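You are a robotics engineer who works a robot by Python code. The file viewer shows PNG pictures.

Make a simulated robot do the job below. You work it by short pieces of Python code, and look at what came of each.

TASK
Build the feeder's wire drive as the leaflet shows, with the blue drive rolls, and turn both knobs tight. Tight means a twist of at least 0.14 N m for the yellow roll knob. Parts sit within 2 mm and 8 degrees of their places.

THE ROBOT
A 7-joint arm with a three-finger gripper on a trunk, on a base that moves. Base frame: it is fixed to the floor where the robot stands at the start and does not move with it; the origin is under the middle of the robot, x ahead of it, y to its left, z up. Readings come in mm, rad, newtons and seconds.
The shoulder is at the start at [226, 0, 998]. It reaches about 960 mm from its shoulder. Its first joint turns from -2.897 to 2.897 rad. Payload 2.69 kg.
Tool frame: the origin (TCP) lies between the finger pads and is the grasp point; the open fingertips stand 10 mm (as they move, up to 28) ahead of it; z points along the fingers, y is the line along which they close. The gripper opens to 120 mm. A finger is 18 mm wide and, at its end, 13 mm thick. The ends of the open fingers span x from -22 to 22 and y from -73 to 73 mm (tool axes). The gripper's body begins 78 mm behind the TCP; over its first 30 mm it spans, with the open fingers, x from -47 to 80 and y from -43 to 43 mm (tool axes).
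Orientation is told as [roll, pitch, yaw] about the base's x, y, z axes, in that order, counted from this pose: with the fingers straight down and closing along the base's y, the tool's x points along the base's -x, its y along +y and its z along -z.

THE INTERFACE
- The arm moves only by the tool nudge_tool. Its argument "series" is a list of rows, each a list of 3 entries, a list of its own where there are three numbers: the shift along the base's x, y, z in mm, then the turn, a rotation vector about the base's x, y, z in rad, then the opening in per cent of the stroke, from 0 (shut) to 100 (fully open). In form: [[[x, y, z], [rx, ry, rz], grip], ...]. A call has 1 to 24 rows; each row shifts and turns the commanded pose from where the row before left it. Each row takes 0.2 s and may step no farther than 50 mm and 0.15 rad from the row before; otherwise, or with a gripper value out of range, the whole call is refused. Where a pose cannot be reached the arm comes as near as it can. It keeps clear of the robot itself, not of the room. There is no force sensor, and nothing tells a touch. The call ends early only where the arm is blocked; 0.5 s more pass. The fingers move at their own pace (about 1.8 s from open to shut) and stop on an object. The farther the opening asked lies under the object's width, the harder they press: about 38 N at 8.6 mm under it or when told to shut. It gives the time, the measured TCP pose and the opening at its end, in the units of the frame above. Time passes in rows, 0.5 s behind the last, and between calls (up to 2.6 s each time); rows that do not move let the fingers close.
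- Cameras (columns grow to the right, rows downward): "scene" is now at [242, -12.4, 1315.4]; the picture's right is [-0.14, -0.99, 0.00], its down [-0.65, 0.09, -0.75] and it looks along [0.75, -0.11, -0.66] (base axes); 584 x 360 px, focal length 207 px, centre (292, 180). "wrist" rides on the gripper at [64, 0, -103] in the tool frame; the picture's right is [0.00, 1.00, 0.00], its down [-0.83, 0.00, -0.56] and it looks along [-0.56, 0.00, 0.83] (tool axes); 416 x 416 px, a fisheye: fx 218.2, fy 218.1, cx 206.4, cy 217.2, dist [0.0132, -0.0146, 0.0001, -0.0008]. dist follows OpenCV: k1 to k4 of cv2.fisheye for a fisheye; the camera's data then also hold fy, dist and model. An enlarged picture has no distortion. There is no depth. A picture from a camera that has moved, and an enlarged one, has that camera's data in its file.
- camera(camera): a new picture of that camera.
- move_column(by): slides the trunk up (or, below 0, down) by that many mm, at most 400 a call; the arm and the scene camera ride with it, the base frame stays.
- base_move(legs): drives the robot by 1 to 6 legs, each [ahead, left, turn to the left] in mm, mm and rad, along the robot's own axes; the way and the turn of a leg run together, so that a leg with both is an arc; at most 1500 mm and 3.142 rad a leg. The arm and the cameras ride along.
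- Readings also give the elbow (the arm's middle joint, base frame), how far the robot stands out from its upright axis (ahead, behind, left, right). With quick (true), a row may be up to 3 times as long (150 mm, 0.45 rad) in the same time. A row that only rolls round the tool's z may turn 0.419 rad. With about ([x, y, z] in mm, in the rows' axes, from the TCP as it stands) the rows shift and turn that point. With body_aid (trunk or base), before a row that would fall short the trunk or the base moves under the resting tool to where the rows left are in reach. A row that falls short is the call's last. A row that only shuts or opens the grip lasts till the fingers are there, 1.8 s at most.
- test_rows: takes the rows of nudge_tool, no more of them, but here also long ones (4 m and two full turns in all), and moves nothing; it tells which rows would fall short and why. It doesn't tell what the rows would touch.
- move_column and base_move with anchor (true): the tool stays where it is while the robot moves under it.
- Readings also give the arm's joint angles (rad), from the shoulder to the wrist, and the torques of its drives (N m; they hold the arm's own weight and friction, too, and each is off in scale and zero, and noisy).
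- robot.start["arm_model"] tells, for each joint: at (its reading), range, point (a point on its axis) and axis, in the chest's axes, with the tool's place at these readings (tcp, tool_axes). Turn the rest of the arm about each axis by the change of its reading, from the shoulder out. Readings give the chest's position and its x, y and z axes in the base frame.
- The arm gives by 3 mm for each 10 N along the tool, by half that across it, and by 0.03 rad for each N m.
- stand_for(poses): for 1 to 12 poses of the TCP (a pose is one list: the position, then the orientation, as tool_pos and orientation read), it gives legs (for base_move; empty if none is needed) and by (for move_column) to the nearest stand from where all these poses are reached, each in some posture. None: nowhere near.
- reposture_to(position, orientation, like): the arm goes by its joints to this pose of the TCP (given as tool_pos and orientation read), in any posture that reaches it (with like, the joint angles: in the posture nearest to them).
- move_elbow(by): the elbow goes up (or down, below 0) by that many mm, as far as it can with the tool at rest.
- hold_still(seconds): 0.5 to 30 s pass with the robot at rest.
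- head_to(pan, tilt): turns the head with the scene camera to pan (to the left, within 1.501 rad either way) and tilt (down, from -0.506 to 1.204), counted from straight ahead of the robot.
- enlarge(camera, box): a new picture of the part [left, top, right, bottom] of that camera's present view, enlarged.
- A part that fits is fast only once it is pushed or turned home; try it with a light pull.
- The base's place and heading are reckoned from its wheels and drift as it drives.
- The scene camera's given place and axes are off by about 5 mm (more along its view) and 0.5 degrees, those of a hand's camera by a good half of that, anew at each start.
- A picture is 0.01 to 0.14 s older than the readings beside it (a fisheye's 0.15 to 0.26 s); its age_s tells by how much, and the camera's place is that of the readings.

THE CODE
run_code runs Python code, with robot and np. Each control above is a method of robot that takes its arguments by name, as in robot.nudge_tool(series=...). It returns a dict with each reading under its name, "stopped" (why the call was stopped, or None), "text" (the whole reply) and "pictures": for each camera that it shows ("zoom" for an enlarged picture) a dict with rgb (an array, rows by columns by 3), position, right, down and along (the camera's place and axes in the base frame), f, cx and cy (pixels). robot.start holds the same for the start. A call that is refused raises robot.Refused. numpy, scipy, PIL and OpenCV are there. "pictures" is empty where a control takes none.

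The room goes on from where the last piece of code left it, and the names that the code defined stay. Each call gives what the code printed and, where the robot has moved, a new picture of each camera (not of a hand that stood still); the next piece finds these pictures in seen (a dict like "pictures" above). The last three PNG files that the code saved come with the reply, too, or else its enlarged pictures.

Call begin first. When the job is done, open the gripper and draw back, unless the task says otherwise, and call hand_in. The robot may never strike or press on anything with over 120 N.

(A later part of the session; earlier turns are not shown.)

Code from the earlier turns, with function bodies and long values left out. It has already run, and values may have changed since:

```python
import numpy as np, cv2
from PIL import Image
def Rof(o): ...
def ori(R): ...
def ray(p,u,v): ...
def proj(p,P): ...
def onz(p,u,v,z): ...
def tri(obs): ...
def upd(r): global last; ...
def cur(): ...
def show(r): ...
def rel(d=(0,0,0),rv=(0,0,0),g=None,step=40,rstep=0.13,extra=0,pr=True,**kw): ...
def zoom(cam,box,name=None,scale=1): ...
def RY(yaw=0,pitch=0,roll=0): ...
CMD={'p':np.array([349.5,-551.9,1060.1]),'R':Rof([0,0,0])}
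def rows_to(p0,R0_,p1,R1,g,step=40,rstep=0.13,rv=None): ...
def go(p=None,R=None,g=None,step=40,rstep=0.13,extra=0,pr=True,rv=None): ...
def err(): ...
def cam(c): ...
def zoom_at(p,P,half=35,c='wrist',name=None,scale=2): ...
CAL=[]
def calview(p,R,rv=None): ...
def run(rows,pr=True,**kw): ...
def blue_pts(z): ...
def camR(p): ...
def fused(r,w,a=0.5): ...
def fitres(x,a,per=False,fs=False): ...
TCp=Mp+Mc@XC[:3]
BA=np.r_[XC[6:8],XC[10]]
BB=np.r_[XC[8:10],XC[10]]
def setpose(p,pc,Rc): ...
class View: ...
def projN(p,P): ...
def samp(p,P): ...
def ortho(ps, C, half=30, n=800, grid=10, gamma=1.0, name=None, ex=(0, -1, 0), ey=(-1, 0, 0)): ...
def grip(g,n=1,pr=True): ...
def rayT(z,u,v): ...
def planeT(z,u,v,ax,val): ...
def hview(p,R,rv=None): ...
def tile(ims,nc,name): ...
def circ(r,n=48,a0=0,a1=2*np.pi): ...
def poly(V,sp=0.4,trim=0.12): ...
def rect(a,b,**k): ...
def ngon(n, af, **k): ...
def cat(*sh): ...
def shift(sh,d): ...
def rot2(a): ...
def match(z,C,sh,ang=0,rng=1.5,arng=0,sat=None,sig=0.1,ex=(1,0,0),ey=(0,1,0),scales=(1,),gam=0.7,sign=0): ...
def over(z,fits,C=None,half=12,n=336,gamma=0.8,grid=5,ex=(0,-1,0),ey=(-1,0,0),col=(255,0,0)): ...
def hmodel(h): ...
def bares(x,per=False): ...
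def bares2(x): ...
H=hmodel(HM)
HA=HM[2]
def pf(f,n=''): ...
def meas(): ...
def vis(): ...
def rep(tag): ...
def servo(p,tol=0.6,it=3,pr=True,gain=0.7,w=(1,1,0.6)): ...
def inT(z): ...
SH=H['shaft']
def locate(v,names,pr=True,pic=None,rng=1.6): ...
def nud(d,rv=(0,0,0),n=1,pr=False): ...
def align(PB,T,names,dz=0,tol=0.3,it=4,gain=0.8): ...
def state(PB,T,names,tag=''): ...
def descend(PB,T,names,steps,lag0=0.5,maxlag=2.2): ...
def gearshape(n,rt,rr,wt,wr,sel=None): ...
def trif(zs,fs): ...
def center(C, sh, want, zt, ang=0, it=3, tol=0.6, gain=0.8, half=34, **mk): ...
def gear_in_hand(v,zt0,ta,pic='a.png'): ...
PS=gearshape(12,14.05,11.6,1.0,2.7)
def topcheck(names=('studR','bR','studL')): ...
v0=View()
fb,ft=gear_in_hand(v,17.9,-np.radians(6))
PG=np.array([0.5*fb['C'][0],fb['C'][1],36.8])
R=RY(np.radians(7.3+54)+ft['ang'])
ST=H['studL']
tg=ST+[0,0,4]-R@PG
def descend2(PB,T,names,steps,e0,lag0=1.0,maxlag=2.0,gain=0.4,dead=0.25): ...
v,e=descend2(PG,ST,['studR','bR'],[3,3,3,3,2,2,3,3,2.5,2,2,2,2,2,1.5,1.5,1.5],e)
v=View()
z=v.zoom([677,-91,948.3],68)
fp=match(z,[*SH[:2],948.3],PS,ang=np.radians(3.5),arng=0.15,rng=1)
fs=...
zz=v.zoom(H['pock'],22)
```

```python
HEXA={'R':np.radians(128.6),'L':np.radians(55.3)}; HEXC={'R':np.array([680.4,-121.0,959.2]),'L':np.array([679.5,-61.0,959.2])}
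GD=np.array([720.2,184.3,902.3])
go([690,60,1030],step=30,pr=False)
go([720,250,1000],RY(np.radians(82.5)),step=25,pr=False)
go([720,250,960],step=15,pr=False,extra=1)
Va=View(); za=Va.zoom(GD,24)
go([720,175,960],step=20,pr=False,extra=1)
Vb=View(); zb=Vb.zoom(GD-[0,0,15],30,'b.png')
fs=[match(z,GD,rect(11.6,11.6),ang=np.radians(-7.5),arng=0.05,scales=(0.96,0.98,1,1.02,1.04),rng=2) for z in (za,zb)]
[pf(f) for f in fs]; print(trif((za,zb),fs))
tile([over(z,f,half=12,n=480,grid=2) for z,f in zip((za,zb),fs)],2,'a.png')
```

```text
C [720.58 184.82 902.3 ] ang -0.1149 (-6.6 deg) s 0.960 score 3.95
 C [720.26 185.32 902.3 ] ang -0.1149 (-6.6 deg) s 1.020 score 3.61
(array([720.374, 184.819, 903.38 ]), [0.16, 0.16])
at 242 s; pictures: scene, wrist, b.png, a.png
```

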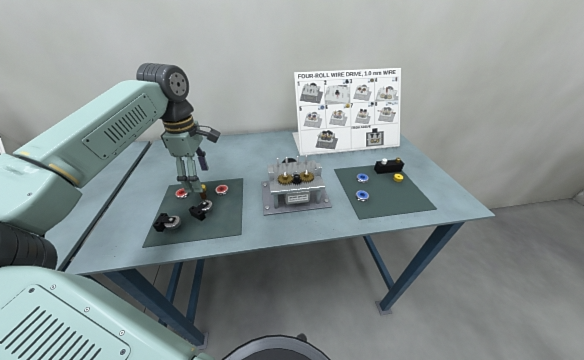

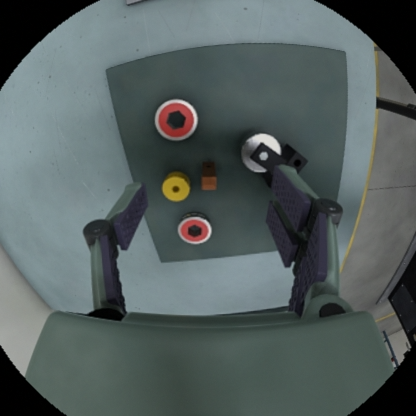

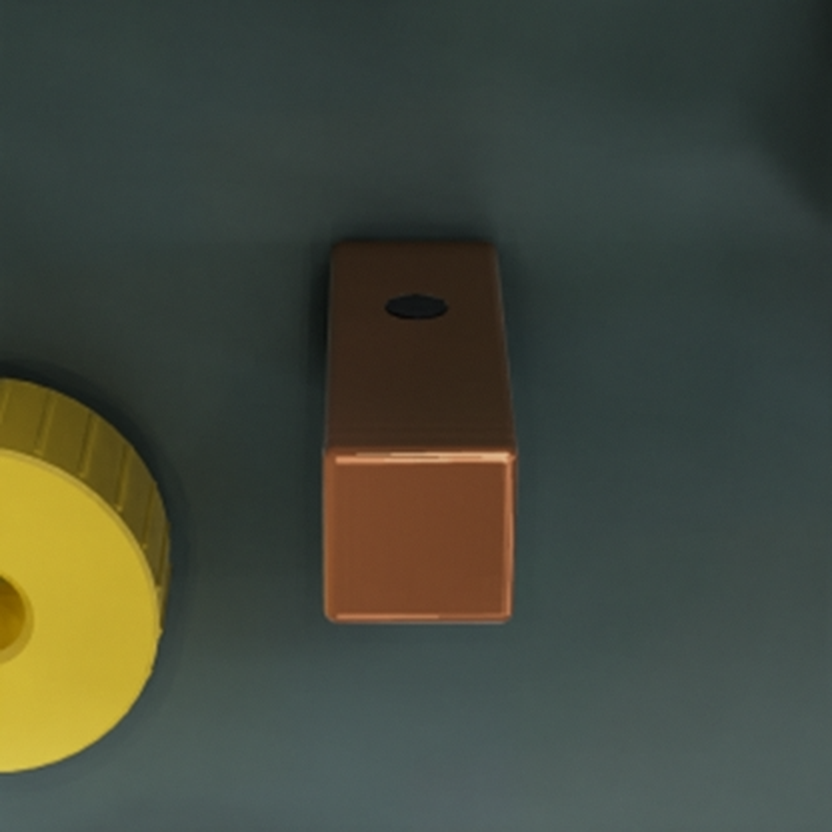

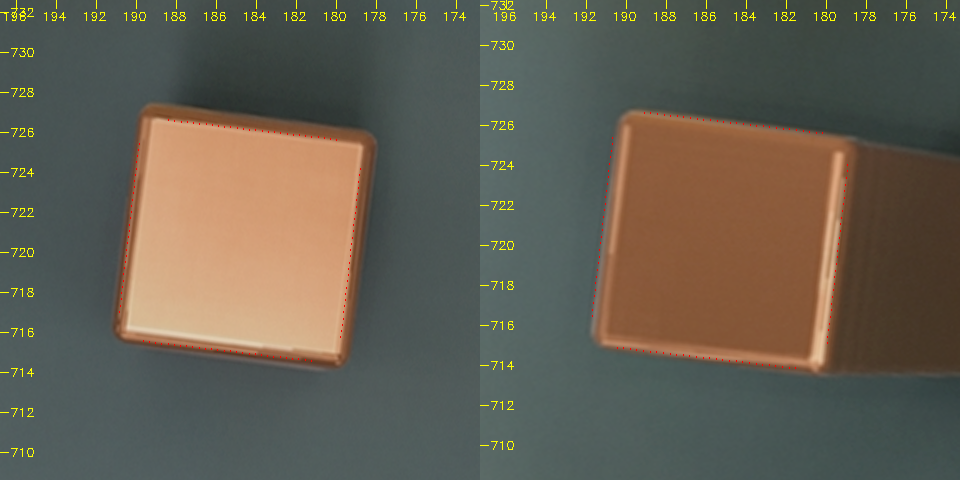

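```python
GD=np.array([720.45,184.7,902.6]); R=RY(np.radians(83.4))
go([GD[0]-1,GD[1]-1.5,960],R,g=21,step=10,pr=False); grip(21)
go([GD[0]-1,GD[1]-1.5,938],step=7,pr=False,extra=1)
v,z,f=center(GD,rect(11.8,11.8),[0,0],938,ang=np.radians(-6.6),it=1,tol=1.2)
assert f['score']>2.3 and np.linalg.norm(f['C']-GD)<2.2
q=v.inv(f['C']); go(CMD['p']+0.8*(R@[q[0],q[1],0])+[0,0,916.5-v.pt[2]],step=4,pr=False)
v,z,f=center(GD,rect(11.8,11.8),[0,0],916.5,ang=np.radians(-6.6),tol=0.5)
```

```text
width 24.6 pos [719.1, 185.6, 959.8] [0.006, 0.001, 1.461]
  in tool [ 0.99 -0.82 33.36] z 935.97 score 3.3 world [720.81 184.   902.6 ] [0.006 0.002 1.462]
  in tool [-0.93  0.13 35.87] z 938.47 score 3.5 world [720.23 185.76 902.6 ] [0.005 0.001 1.463]
  in tool [-0.47 -0.32 13.32] z 915.93 score 3.3 world [720.85 185.38 902.6 ] [0.005 0.    1.463]
  in tool [ 1.08 -0.19 12.37] z 914.97 score 3.0 world [720.71 184.18 902.6 ] [0.006 0.002 1.462]
  in tool [-0.79 -0.38 14.89] z 917.49 score 3.3 world [720.47 185.78 902.6 ] [0.005 0.002 1.462]
  in tool [ 0.71 -0.22 13.08] z 915.68 score 3.1 world [720.87 185.18 902.6 ] [0.005 0.002 1.463]
at 251 s; pictures: scene, wrist, 763_zoom.png, 767_zoom.png, 771_zoom.png
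```

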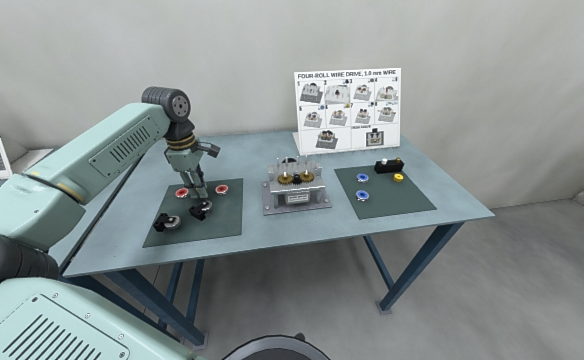

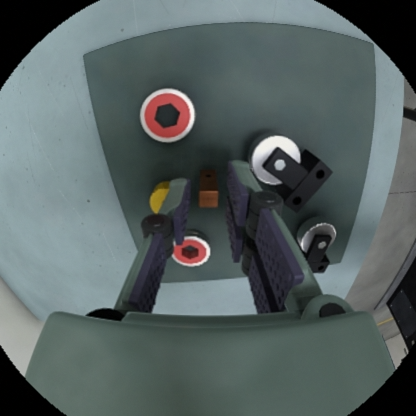

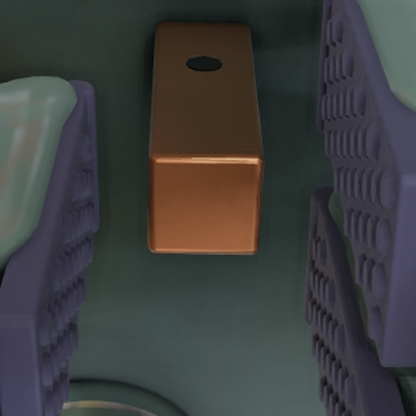

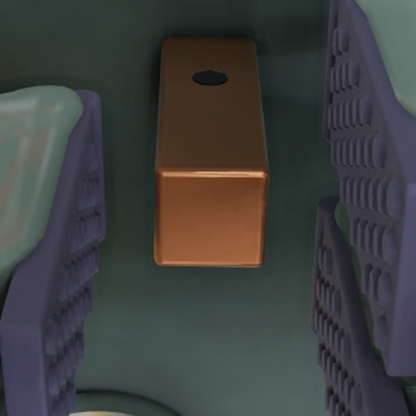

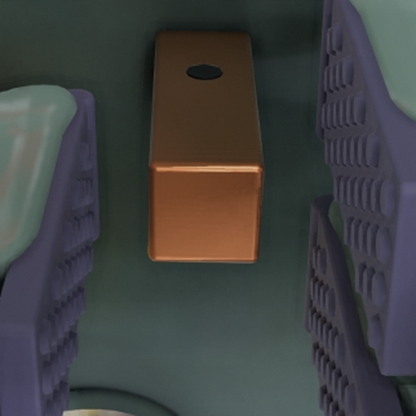

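```python
grip(13); grip(1)
v0=View(); print(v0.pt,ori(v0.Rt)); z0=inT(v0.zoom(v0.T([2,0,28]),32))
go(CMD['p']+[0,0,45],step=6,pr=False)
v=View(); z=inT(v.zoom(v.T([2,0,28]),32,'a.png'))
zt=v0.pt[2]-902.6
for zz in (z0,z):
    ft=match(zz,[0.3,0,zt],rect(11.8,11.8),arng=0.03,rng=1.5,scales=(0.98,1,1.02)); pf(ft,'top')
    sh=cat((np.c_[np.full(20,6.),np.linspace(-4.5,4.5,20)],np.tile([1.,0],(20,1))),(np.c_[np.linspace(4.5,5.5,6),np.full(6,6.)],np.tile([0,1.],(6,1))),(np.c_[np.linspace(4.5,5.5,6),np.full(6,-6.)],np.tile([0,-1.],(6,1))))
    fb=match(zz,[0.3,0,zt+37.7],sh,rng=1.5); pf(fb,'bottom')
```

```text
width 15.4 pos [720.5, 186.2, 916.4] [0.006, 0.003, 1.463]
width 12.2 pos [720.4, 186.2, 916.4] [0.006, 0.003, 1.463]
[720.785 185.938 915.685] [0.005 0.001 1.463]
top C [ 0.54   0.1   13.085] ang -0.0210 (-1.2 deg) s 1.000 score 3.14
bottom C [ 0.4   -0.36  50.785] ang 0.0000 (0.0 deg) s 1.000 score 2.03
top C [ 0.64   0.36  13.085] ang -0.0300 (-1.7 deg) s 0.980 score 3.05
bottom C [ 0.36  -0.64  50.785] ang 0.0000 (0.0 deg) s 1.000 score 2.13
at 256 s; pictures: scene, wrist, a.png
```

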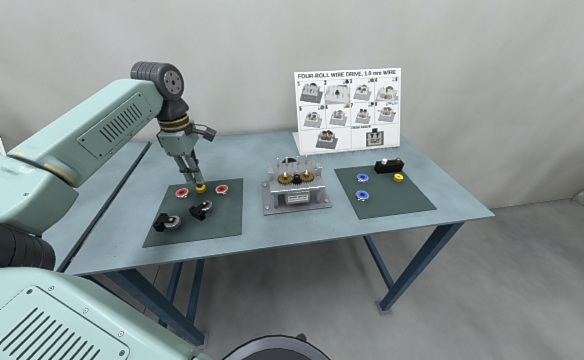

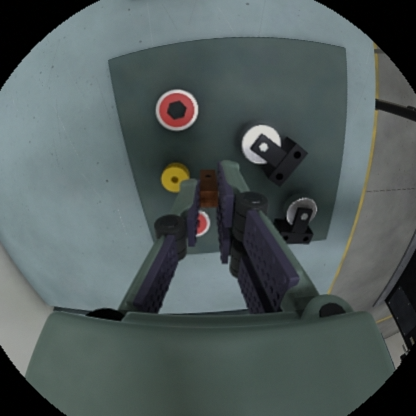

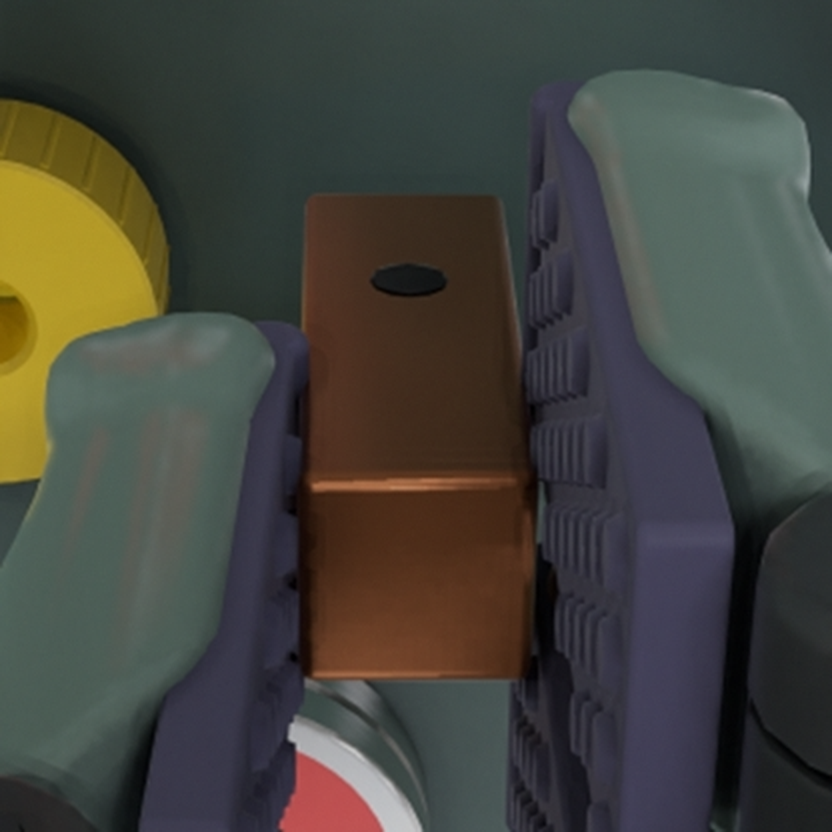

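```python
for n,(u,vv),zz in (('bl',(305,200),50.6),('br',(504,200),50.6),('tl',(303,478),13.3),('tr',(533,478),13.3),('fl',(301,676),13.3),('fr',(531,676),13.3),('hole',(409,279),35.8)):
    print(n,planeT(z,u/2,vv/2,2,zz))
PK=np.array([698.25,-90.85,947.0]); R=RY(np.pi/2+HA)
go([CMD['p'][0],CMD['p'][1],1045],step=20,pr=False)
go([PK[0]-1,PK[1]-1,1045],R,step=30,pr=False)
go([PK[0]-1,PK[1]-1,1012],step=8,pr=False,extra=1)
v=View(); locate(v,['studR','bR'],pic='b.png'); zw=v.zoom(v.T([2,0,35]),32,'a.png'); z=inT(zw)
fb=match(z,[0.3,0,50.8],sh,rng=1.5); pf(fb,'bottom'); print(v.T(fb['C'])-PK,ori(v.Rt),CMD['p']-v.pt)
```

```text
bl [ 6.113 -6.52  50.6  ]
br [ 6.18   5.566 50.6  ]
tl [ 6.324 -5.595 13.3  ]
tr [ 6.391  5.759 13.3  ]
fl [-5.089 -5.838 13.3  ]
fr [-5.015  6.049 13.3  ]
hole [ 7.301 -0.276 35.8  ]
  loc d [ 0.37  0.18 -0.25] [ 0.2 -0.2  1.6] {'studR': (0.06, 5.5), 'bR': (0.13, 3.5)}
bottom C [ 0.5 -0.8 50.8] ang 0.0000 (0.0 deg) s 1.000 score 2.70
[-0.013 -0.107 13.319] [0.001 0.003 1.59 ] [-0.24  -1.536  0.882]
at 261 s; pictures: scene, wrist, b.png, a.png
```

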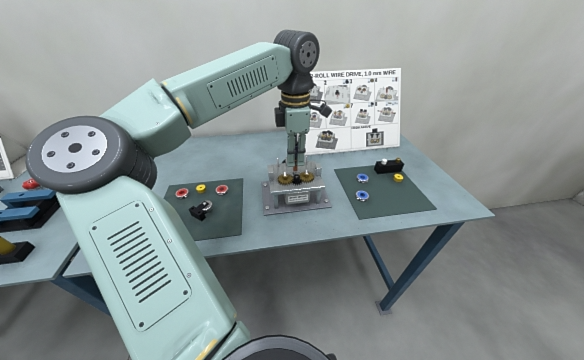

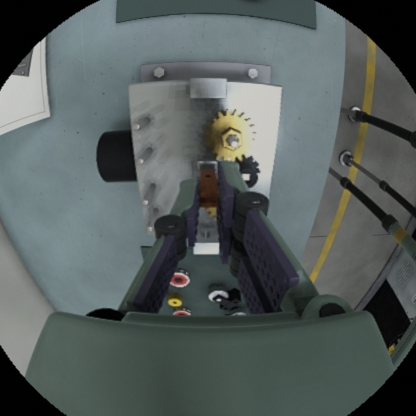

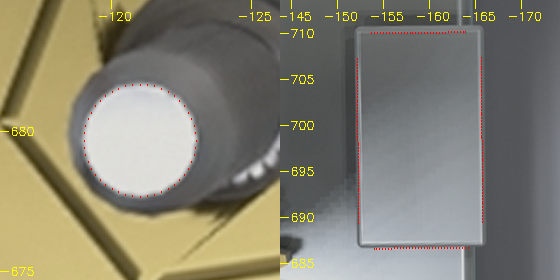

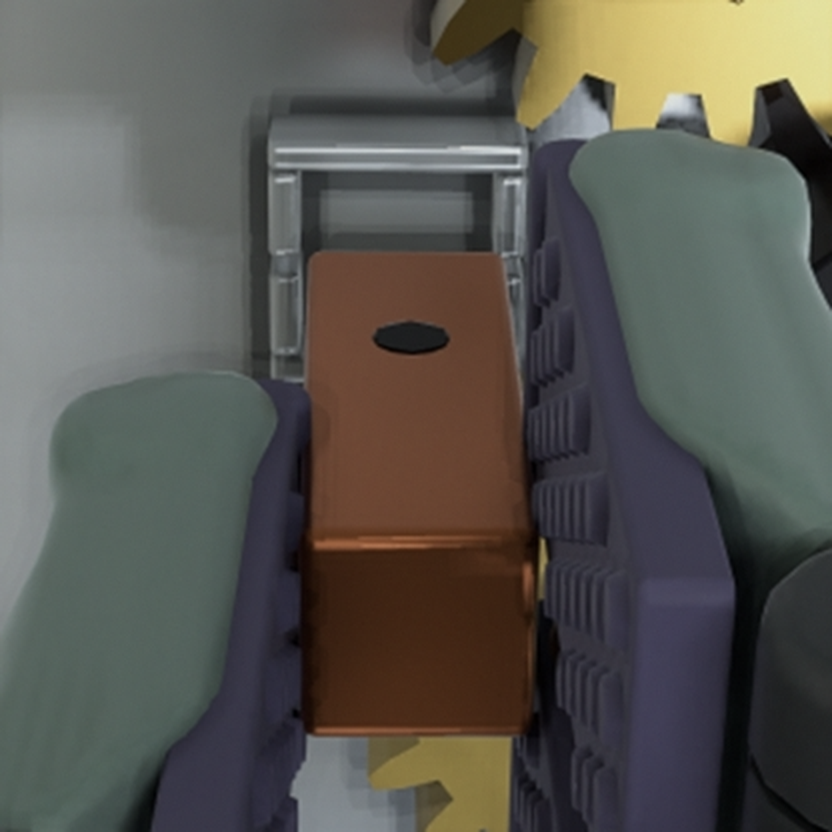

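```python
PF=np.array([0.45,-0.55,50.8])
nud([0,0,-0.05]); e=v.T(PF)-PK
v,e=descend2(PF,PK,['studR','bR'],[5,4,2.8],e)
zw=v.zoom(v.T([4,0,48]),20,'a.png')
```

```text
err [-0.19  0.7   8.32] lag [-0.2 -2.3  0.8] tq [15.42, -9.56, -3.71, -0.12, 0.02, -0.09]
err [-0.41 -0.26  3.54] lag [ 0.1 -1.6  1.6] tq [15.59, -9.73, -3.73, -0.1, -0.05, -0.07]
err [ 0.2  -0.24  0.48] lag [-0.4 -1.5  1.9] tq [15.54, -9.91, -3.85, -0.13, -0.04, -0.09]
at 265 s; pictures: scene, wrist, a.png
```

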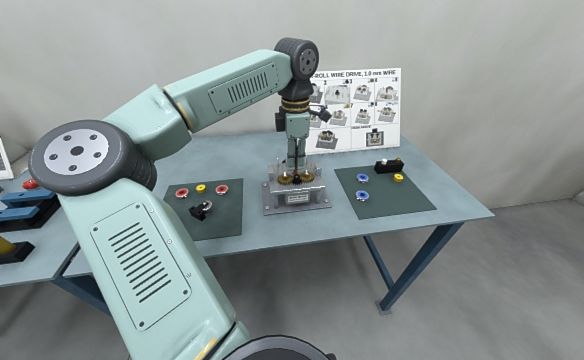

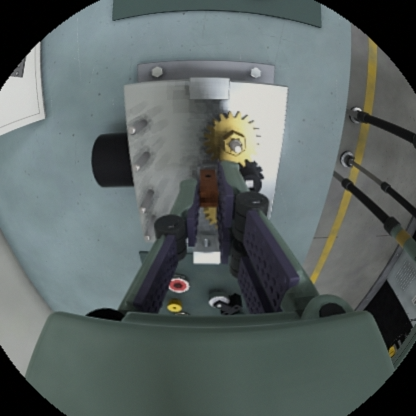

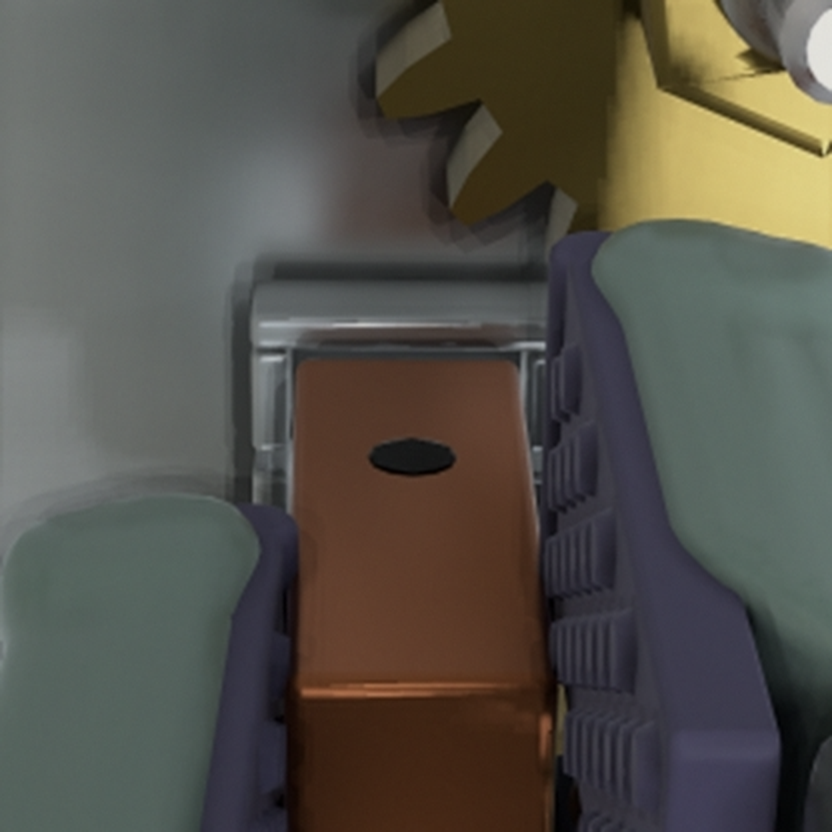

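```python
v,e=descend2(PF,PK,['studR','bR'],[1.5,1.5,1.5,1.5,1.5,1.5,1.5,1.5],e,lag0=1.4,maxlag=2.3)
zw=v.zoom(v.T([4,0,35]),30,'a.png')
```

```text
err [ 0.19 -0.2  -0.52] lag [-0.4 -1.4  1.4] tq [15.46, -9.62, -3.67, -0.12, -0.05, -0.06]
err [ 0.24  0.03 -2.38] lag [-0.6 -1.5  1.7] tq [15.66, -9.77, -3.54, -0.24, -0.18, -0.08]
err [ 0.21  0.1  -3.59] lag [-0.6 -1.6  1.4] tq [15.29, -9.95, -3.67, -0.14, -0.14, -0.08]
err [ 0.72  0.04 -5.25] lag [-1.2 -1.5  1.6] tq [15.6, -9.63, -3.93, 0.28, -0.43, -0.07]
err [ 0.62  0.05 -6.46] lag [-1.3 -1.6  1.3] tq [14.56, -9.03, -3.09, -0.09, -0.15, -0.07]
err [ 0.13  0.11 -6.44] lag [-0.8 -1.6 -0.2] tq [13.96, -7.88, -2.63, -0.46, 0.13, -0.06]
err [ 0.04  0.08 -6.48] lag [-0.8 -1.6 -1.7] tq [12.8, -6.34, -2.17, -0.4, -0.07, -0.06]
  blocked
at 272 s; pictures: scene, wrist, a.png
```

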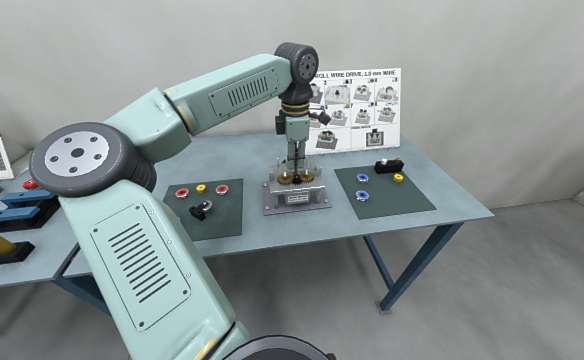

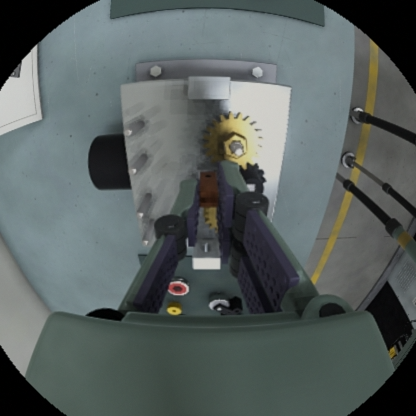

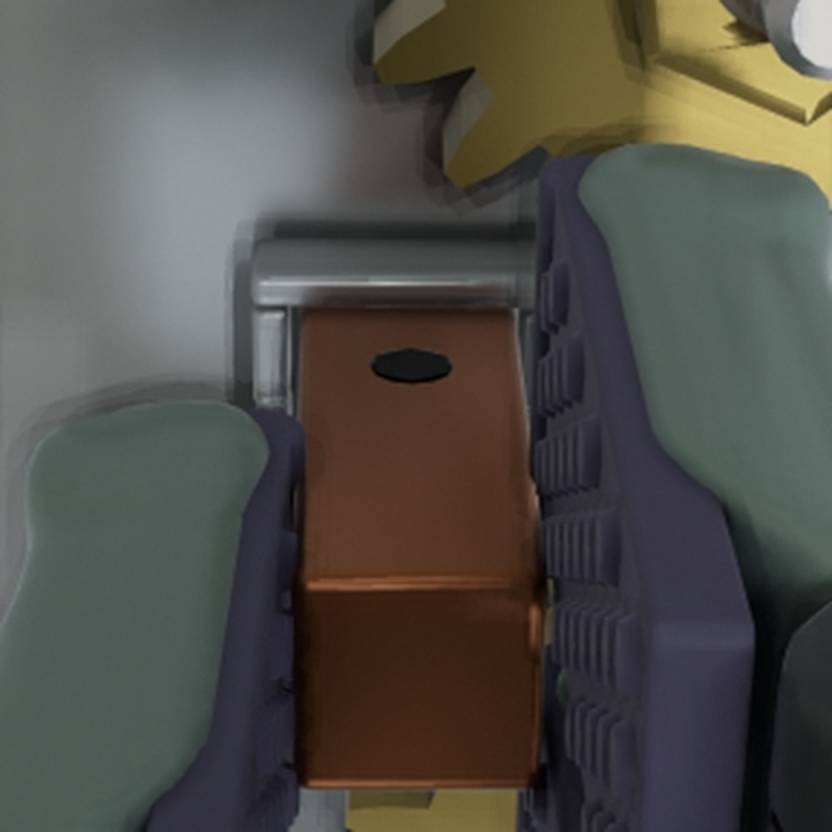

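```python
nud([0,0,-3],n=2); state(PF,PK,['studR','bR'])
nud([0,0,6],n=3); state(PF,PK,['studR','bR'])
nud([0,0,2.5],n=2); state(PF,PK,['studR','bR'])
nud([0,0,-6],n=4); state(PF,PK,['studR','bR'])
nud([0,0,3.2],n=2); grip(17)
go(CMD['p']+[0,0,25],step=6,pr=False)
go([698,-45,1025],step=15,g=60,pr=False,extra=2)
v=View(); locate(v,['studR','bR','studL']); z=v.zoom([698,-91,975],25)
f=match(z,[*PK[:2],978.3],rect(11.2,11.2),ang=HA,arng=0.05,scales=(0.98,1,1.02,1.04,1.06)); pf(f)
sc=cam('scene'); zs=zoom_at(sc,PK+[-10,0,5],24,'scene',name='b.png')
```

```text
err [-0.01  0.06 -6.52] cmd-act [-0.54 -1.59 -4.63] [-0.005  0.002  1.585] w 12.2 tq [-0.01, 10.98, -4.01, -1.14, -0.57, -0.13, -0.05]
 err [-0.03  0.09 -6.4 ] cmd-act [-0.59 -1.63  1.25] [-0.003  0.002  1.585] w 12.2 tq [-0.54, 13.98, -8.57, -2.49, -0.71, 0.26, -0.1]
 err [-0.1   0.96 -5.01] cmd-act [-0.53 -2.49  2.36] [-0.003  0.002  1.585] w 12.2 tq [-0.57, 15.32, -9.92, -3.05, -0.7, 0.49, -0.11]
 err [-0.02  0.87 -6.56] cmd-act [-0.66 -2.39 -2.09] [-0.002  0.001  1.586] w 12.2 tq [-0.28, 12.9, -6.49, -2.06, -0.42, -0.01, -0.12]
width 20.2 pos [698.3, -89.5, 988.8] [0.003, 0.003, 1.585]
  loc d [-0.03 -0.19  0.61] [-0.6  0.  -0.1] {'studR': (0.07, 4.9), 'bR': (0.08, 3.4), 'studL': (0.02, 4.8)}
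 C [698.39 -90.05 978.3 ] ang 0.0143 (0.8 deg) s 0.980 score 3.80
at 281 s; pictures: scene, wrist, b.png
```

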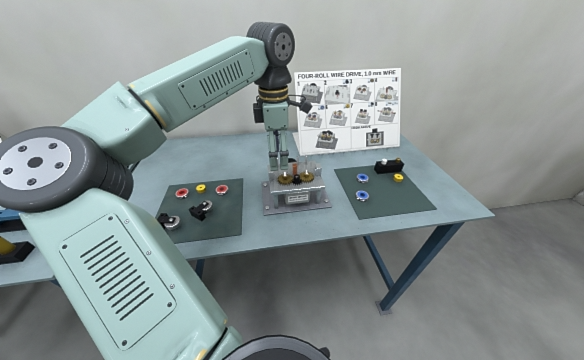

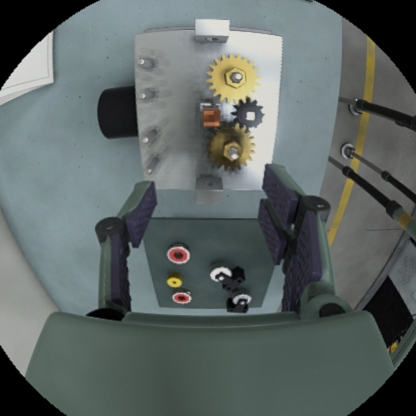

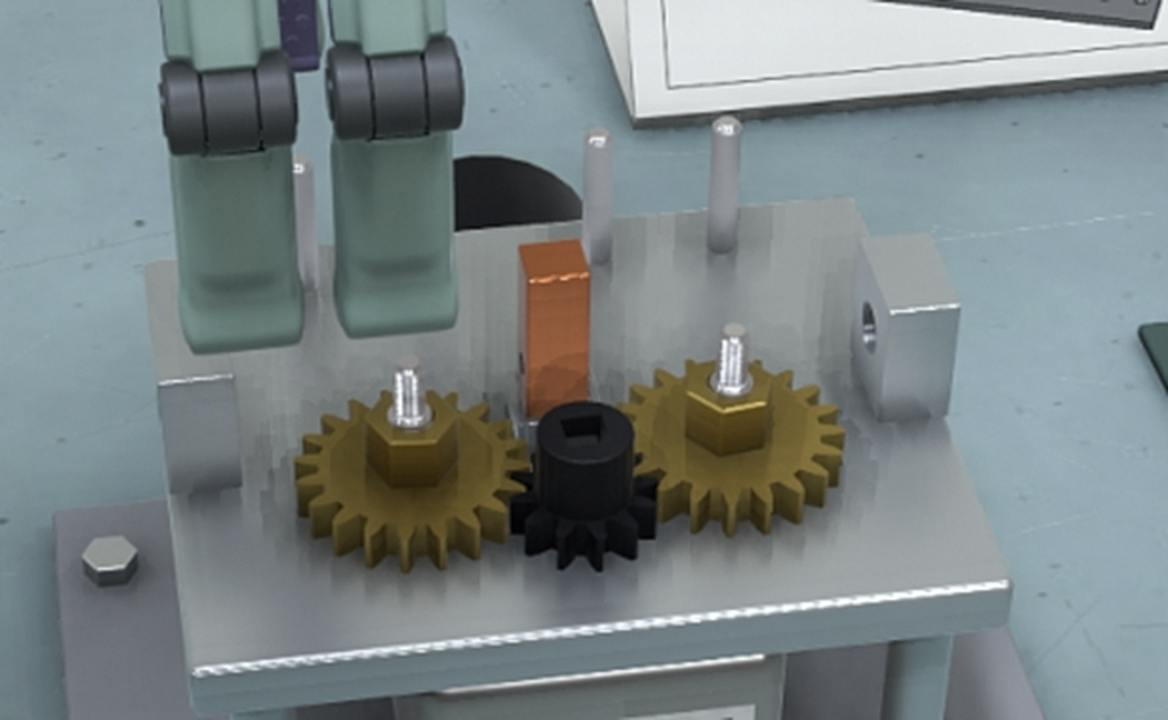

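```python
def hexfit(z,C,af=15.7,rng=1.5):
    best=None
    fc=match(z,C,circ(15.45),rng=rng)
    f=match(z,fc['C'],ngon(6,af,sp=0.6),ang=np.pi/6,arng=np.pi/6,rng=0.2)
    f=match(z,fc['C'],ngon(6,af),ang=f['ang'],arng=0.02,rng=0.4,scales=np.arange(0.96,1.05,0.01))
    return fc,f
RA={}
for i in (0,12):
    d=CAL[i]; vv=View(d['r'],d['w'])
    for n,C in (('BA',BA),('BB',BB)):
        z=setpose(d['z'][n],vv.pc,vv.Rc); fc,f=hexfit(z,C); pf(f,n); RA[n]=f['ang']
        fo=match(z,fc['C'],circ(18.5),rng=0.2,scales=np.arange(0.96,1.05,0.005)); pf(fo,'outer')
psiR=np.radians(105);psiL=np.radians(76)
def pickyaw(a_roll,a_hub,psi,near):
    p=a_roll-(a_hub-psi); return p+np.round((near-p)/(np.pi/3))*np.pi/3
yA=pickyaw(RA['BA'],HEXA['R'],psiR,np.pi/2); print(np.degrees(yA))
go(CMD['p']+[0,0,15],pr=False)
go([BA[0],BA[1],1040],RY(yA),g=45,step=30,pr=False)
go([BA[0]-1,BA[1]-1,935],step=15,pr=False,extra=1)
v,z,f=center(BA,circ(15.45),[0,0.2],935,it=0,half=40)
fc,f=hexfit(z,f['C']); pf(f)
```

```text
BA C [ 653.102 -292.363  876.241] ang 0.7841 (44.9 deg) s 1.000 score 4.25
outer C [ 653.202 -292.663  876.241] ang 0.0000 (0.0 deg) s 0.995 score 3.89
BB C [ 732.541 -326.837  876.241] ang 0.2529 (14.5 deg) s 1.010 score 3.71
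outer C [ 732.341 -326.857  876.241] ang 0.0000 (0.0 deg) s 1.005 score 4.36
BA C [ 653.102 -291.923  876.241] ang 0.7811 (44.8 deg) s 1.000 score 4.59
outer C [ 653.062 -292.023  876.241] ang 0.0000 (0.0 deg) s 1.000 score 3.93
BB C [ 732.281 -326.337  876.241] ang 0.2502 (14.3 deg) s 1.000 score 3.74
outer C [ 732.041 -326.357  876.241] ang 0.0000 (0.0 deg) s 1.000 score 4.39
81.15212488530655
  in tool [ 1.43 -1.38 57.09] z 933.33 score 3.3 world [ 653.04 -292.02  876.24] [0.001 0.    1.422]
 C [ 653.062 -292.023  876.241] ang 0.7811 (44.8 deg) s 1.010 score 3.97
at 286 s; pictures: scene, wrist, 885_zoom.png
```

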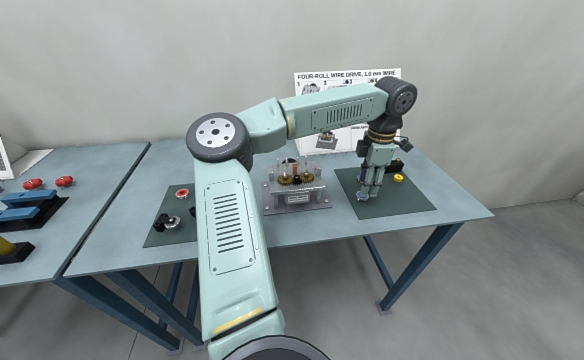

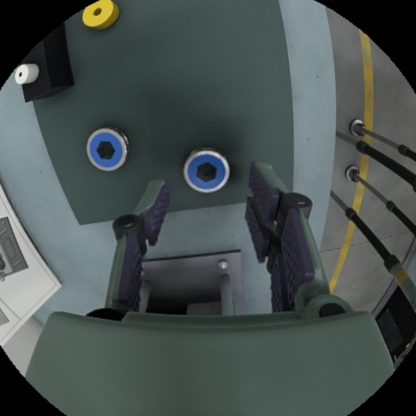

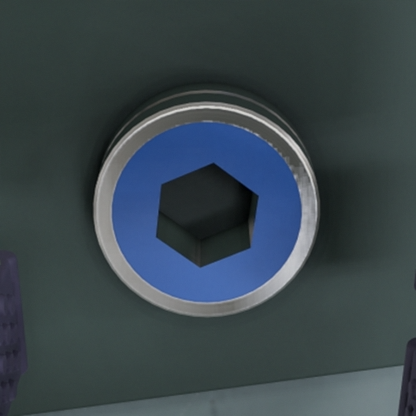

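```python
def pick_down(v,f,C,sh,want,zt,tol=0.7,half=40,ang=0,it=2):
    q=v.inv(f['C']); go(CMD['p']+0.8*(v.Rt@[q[0]-want[0],q[1]-want[1],0])*[1,1,0]+[0,0,zt+0.3-v.pt[2]+0.8],step=5,pr=False)
    return center(C,sh,want,zt,tol=tol,half=half,ang=ang,it=it,gain=0.6)
v,z,f=pick_down(v,fc,BA,circ(15.45),[0,0.2],894.2)
grip(35); grip(22)
v0=View(); print(v0.pt,ori(v0.Rt))
go(CMD['p']+[0,0,25],step=6,pr=False)
def roll_in_hand(zt,pic='a.png'):
    v=View(); z=inT(v.zoom(v.T([0,0,zt]),42))
    fc=match(z,[0,0.2,zt],circ(15.45),rng=2,scales=np.arange(0.985,1.016,0.003)); pf(fc,'blue')
    zt2=TCp[2]+(zt-TCp[2])/fc['s']; C=TCp+(fc['C']-TCp)/fc['s']; print('by scale',C)
    fc2,fh=hexfit(z,fc['C'],rng=0.2); pf(fh,'hex')
    if pic: Image.fromarray(over(z,[fc,fh],half=24,n=600,ex=(0,1,0),ey=(-1,0,0))).save(pic)
    return fc,fh,C
fc,fh,C=roll_in_hand(v0.pt[2]-876.3)
```

```text
in tool [-0.56  0.65 18.7 ] z 894.94 score 2.4 world [ 652.84 -291.96  876.24] [0.001 0.001 1.423]
  in tool [-0.49  0.76 18.75] z 895.0 score 2.5 world [ 652.74 -291.96  876.24] [0.001 0.001 1.422]
  in tool [ 0.06 -0.24 16.89] z 893.13 score 3.4 world [ 653.74 -291.48  876.24] [0.001 0.001 1.421]
width 41.5 pos [652.5, -292.3, 893.8] [0.001, 0.0, 1.423]
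width 36.2 pos [652.6, -292.3, 893.8] [0.001, 0.0, 1.421]
[ 653.598 -291.373  893.236] [0.    0.001 1.421]
blue C [ 0.04   0.24  16.936] ang 0.0000 (0.0 deg) s 1.006 score 3.35
by scale [ 0.447  0.23  16.191]
hex C [ 0.04   0.26  16.936] ang 0.6342 (36.3 deg) s 1.010 score 2.42
at 294 s; pictures: scene, wrist, a.png
```

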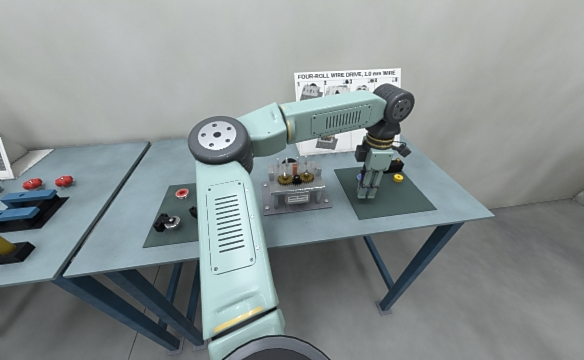

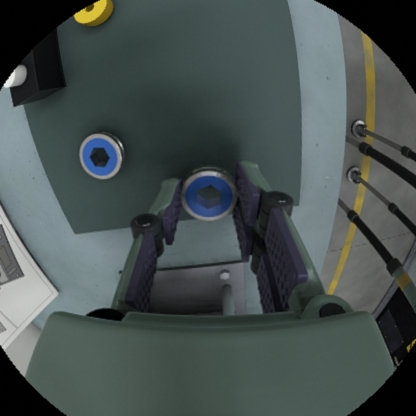

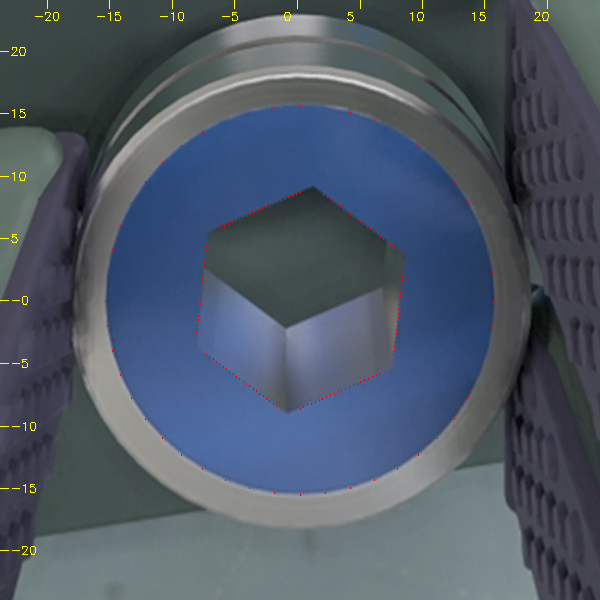

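```python
PR=np.array([0.15,0.25,28.8]); T=HEXC['R'].copy(); 
def placeyaw(fh,a_hub,near):
    p=a_hub+fh['ang']-np.pi; return p+np.round((near-p)/(np.pi/3))*np.pi/3
psi=placeyaw(fh,HEXA['R'],psiR); print(np.degrees(psi)); R=RY(psi-0.004)
go([CMD['p'][0],CMD['p'][1],1035],step=25,pr=False)
tg=T-R@PR
go([tg[0]-1,tg[1]-1.2,1035],R,step=30,pr=False)
go(tg+[-1,-1.2,19],step=7,pr=False,extra=1)
v,e=state(PR,T,['bR'])
v,e=descend2(PR,T,['bR'],[5,5,4,2.5],e,gain=0.6)
z=v.zoom(v.T([0,0,20]),42,'a.png')
```

```text
104.93902906639939
 err [-0.98 -0.01 16.4 ] cmd-act [-0.14 -1.22  2.6 ] [ 0.004 -0.     1.828] w 36.2 tq [-0.42, 15.51, -9.75, -3.94, -0.14, 0.0, -0.09]
err [ 0.34 -0.08 10.99] lag [-0.9 -1.1  3. ] tq [15.23, -10.03, -3.68, -0.15, -0.02, -0.1]
err [0.36 0.42 7.04] lag [-1.1 -1.6  2. ] tq [14.93, -9.82, -3.58, -0.13, -0.07, -0.07]
err [-0.6   0.6   2.74] lag [-0.4 -2.   2.3] tq [15.01, -9.86, -3.66, -0.15, -0.06, -0.09]
err [0.31 0.47 0.  ] lag [-0.9 -2.2  2.5] tq [15.06, -9.71, -3.73, 0.01, -0.05, -0.08]
at 303 s; pictures: scene, wrist, a.png
```

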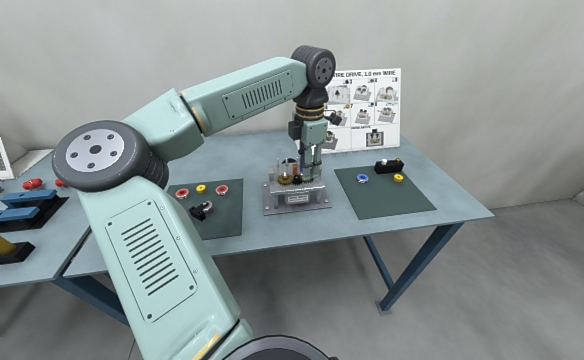

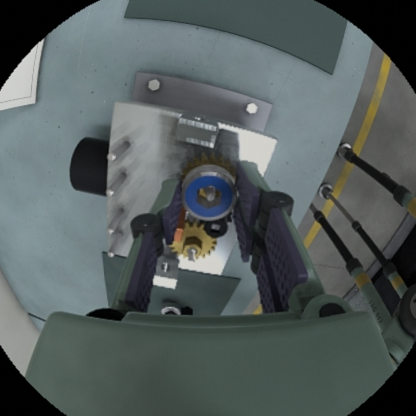

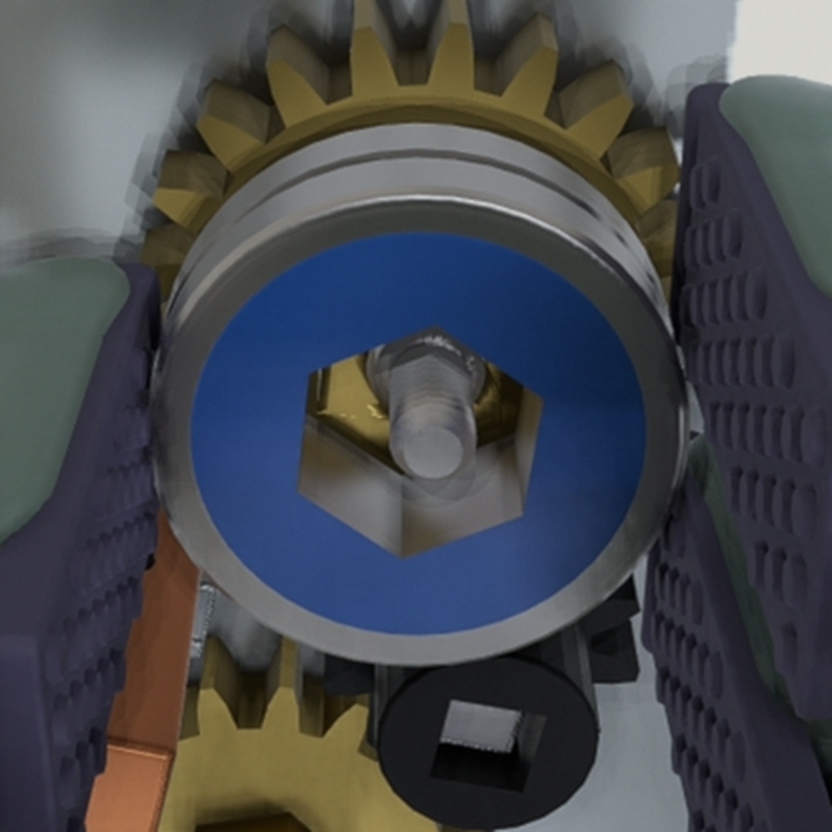

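```python
T=np.r_[H['studR'][:2]+[0.1,0],959.2]; e=v.T(PR)-T
v,e=descend2(PR,T,['bR'],[1,1.5,1.5,2,2,2,1.5,1.5,1.5,1.5],e,lag0=2.2,maxlag=2.4,gain=0.5)
z=v.zoom(v.T([0,0,20]),42,'a.png')
```

```text
err [ 0.23  0.33 -1.28] lag [-0.9 -2.4  2.8] tq [15.09, -9.91, -3.69, -0.01, -0.02, -0.09]
err [ 0.27  0.4  -3.08] lag [-1.  -2.6  3.1] tq [15.22, -10.0, -3.58, -0.05, -0.03, -0.05]
err [ 0.31  0.5  -4.8 ] lag [-1.2 -2.9  3.3] tq [15.22, -9.72, -3.45, -0.08, -0.02, -0.09]
err [ 0.08 -0.34 -6.77] lag [-1.1 -2.3  3.3] tq [15.19, -10.21, -3.55, -0.15, -0.33, -0.1]
err [-0.89 -0.3  -7.87] lag [-0.2 -2.2  2.4] tq [15.04, -9.86, -3.65, -0.13, 0.0, -0.05]
err [ 0.12 -0.61 -9.33] lag [-0.7 -1.7  1.8] tq [15.44, -9.99, -3.5, -0.13, -0.09, -0.09]
err [ 0.09 -0.68 -9.25] lag [-0.8 -1.3  0.2] tq [14.61, -8.85, -3.06, -0.2, 0.0, -0.1]
err [ 0.03 -0.39 -9.61] lag [-0.7 -1.3 -0.9] tq [13.74, -7.61, -2.96, -0.05, 0.35, -0.08]
  blocked
at 311 s; pictures: scene, wrist, a.png
```

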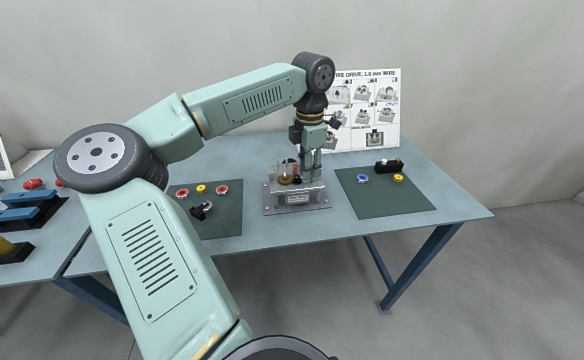

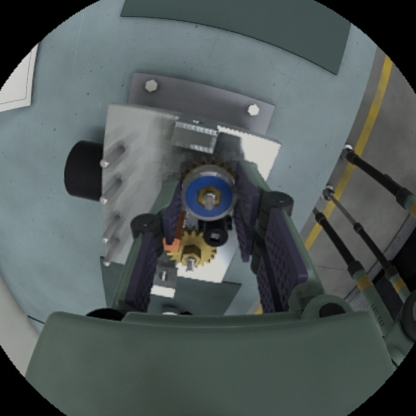

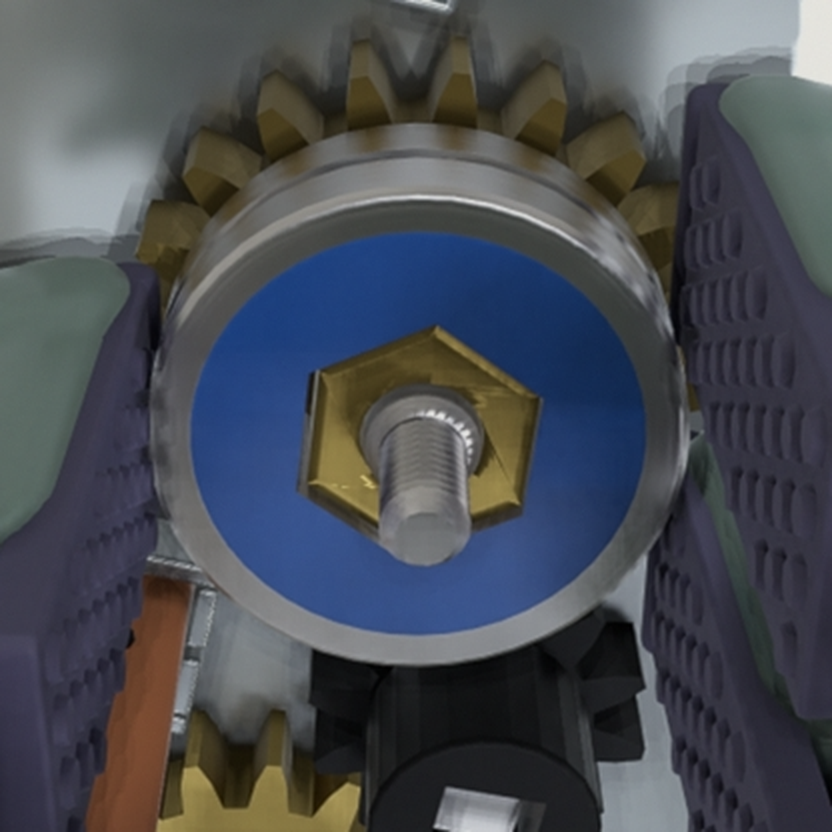

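```python
nud([0,0,2.6]); grip(36)
go(CMD['p']+[0,0,38],step=8,pr=False)
go([680,-110,1015],RY(np.pi/2),step=15,g=70,pr=False,extra=2)
v=View(); locate(v,['studR','bR','studL']); z1=v.zoom(H['studR']-[0,0,12],36,'a.png')
f1=match(z1,[*H['studR'][:2],960.5],circ(15.45),scales=np.arange(0.985,1.016,0.003)); pf(f1)
go([680,-50,1015],step=15,pr=False,extra=2)
v=View(); locate(v,['studR','bR','studL']); z2=v.zoom(H['studR']-[0,0,12],36)
f2=match(z2,[*H['studR'][:2],960.5],circ(15.45),scales=np.arange(0.985,1.016,0.003)); pf(f2); print(trif((z1,z2),(f1,f2)))
zz=v.zoom(H['studL']-[0,0,20],34)
fh=match(zz,HEXC['L'],ngon(6,14.8),ang=HEXA['L'],arng=0.1,rng=0.8); pf(fh,'hexL')
sc=cam('scene'); zs=zoom_at(sc,H['studR']+[0,15,-15],18,'scene',name='b.png')
```

```text
width 43.3 pos [681.2, -121.4, 977.2] [0.005, 0.0, 1.83]
  loc d [0.16 0.23 0.19] [ 0.3 -0.   0.6] {'studR': (0.07, 2.8), 'bR': (0.03, 3.3), 'studL': (0.03, 3.3)}
 C [ 680.501 -120.853  960.5  ] ang 0.0000 (0.0 deg) s 1.003 score 3.31
  loc d [-0.69  0.5  -0.31] [0.1 0.1 1.6] {'studR': (0.04, 4.0), 'bR': (0.03, 3.4), 'studL': (0.06, 3.2)}
 C [ 680.561 -121.053  960.5  ] ang 0.0000 (0.0 deg) s 1.006 score 3.89
(array([ 680.539, -121.035,  961.041]), [0.03, 0.03])
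hexL C [679.6  -61.04 959.2 ] ang 0.9643 (55.3 deg) s 1.000 score 2.60
at 317 s; pictures: scene, wrist, a.png, b.png
```

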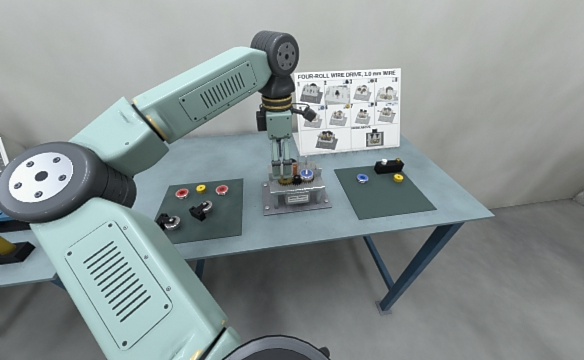

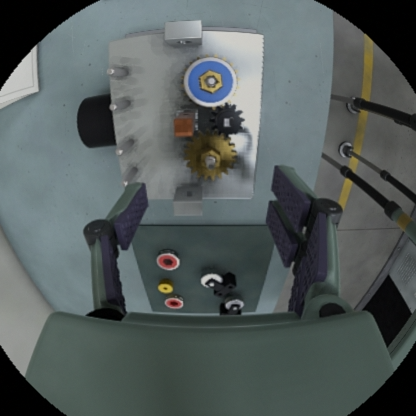

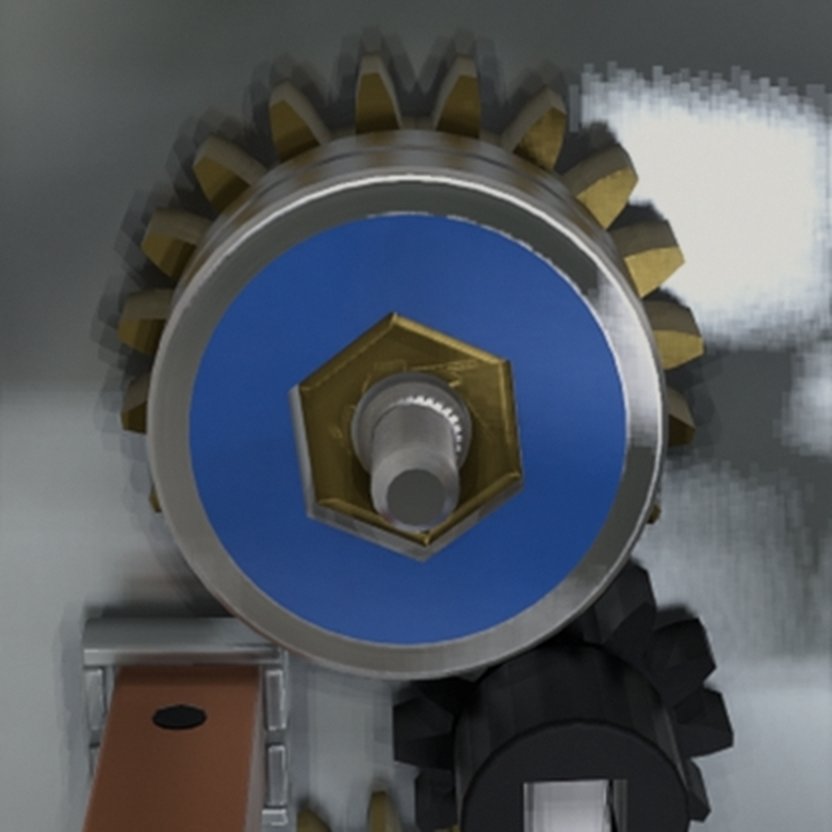

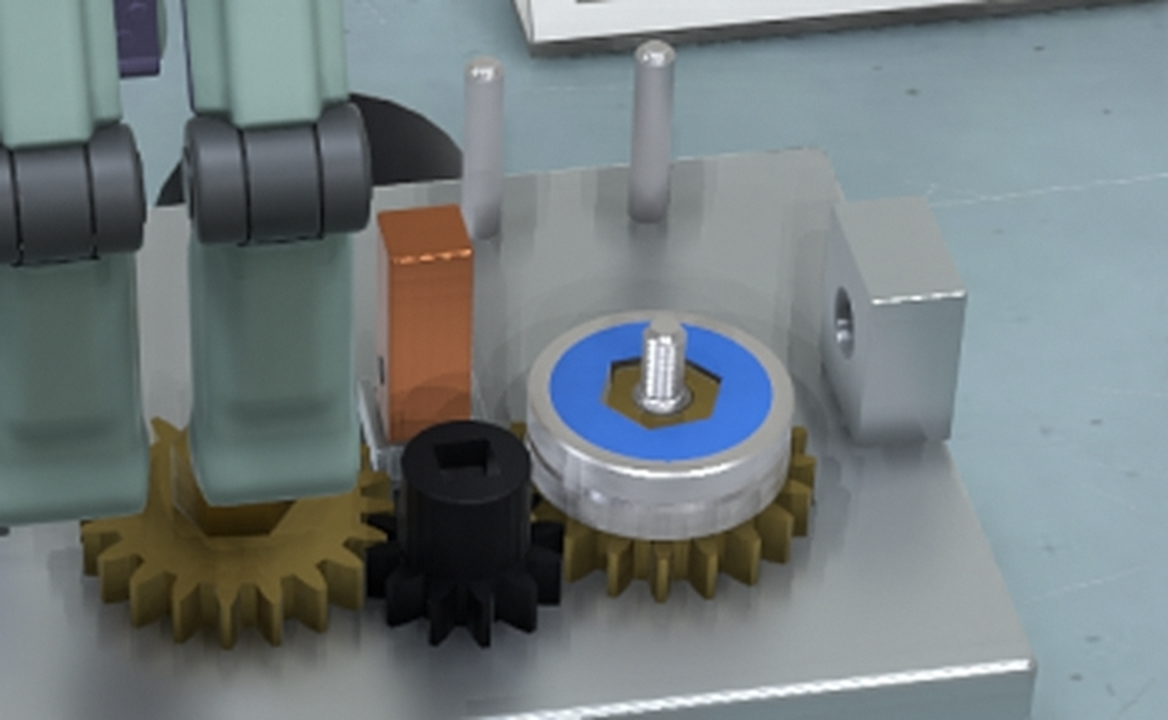

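```python
yB=pickyaw(RA['BB'],HEXA['L'],psiL,np.radians(50)); print(np.degrees(yB))
go(CMD['p']+[0,0,25],pr=False)
go([BB[0],BB[1],1040],RY(yB),g=43,step=30,pr=False)
go([BB[0]-1,BB[1]-1,935],step=15,pr=False,extra=1)
v,z,f=center(BB,circ(15.45),[0,0.2],935,it=0,half=40)
fc,f=hexfit(z,f['C']); pf(f)
assert fc['score']>2.3 and np.linalg.norm(fc['C']-BB)<2.2 and abs(f['ang']-RA['BB'])<0.03
```

```text
35.035389190581185
  in tool [ 1.41 -1.86 56.22] z 932.46 score 2.9 world [ 732.   -325.76  876.24] [ 0.002 -0.002  0.617]
 C [ 731.961 -325.817  876.241] ang 0.2529 (14.5 deg) s 1.010 score 4.03
at 322 s; pictures: scene, wrist, 992_zoom.png
```

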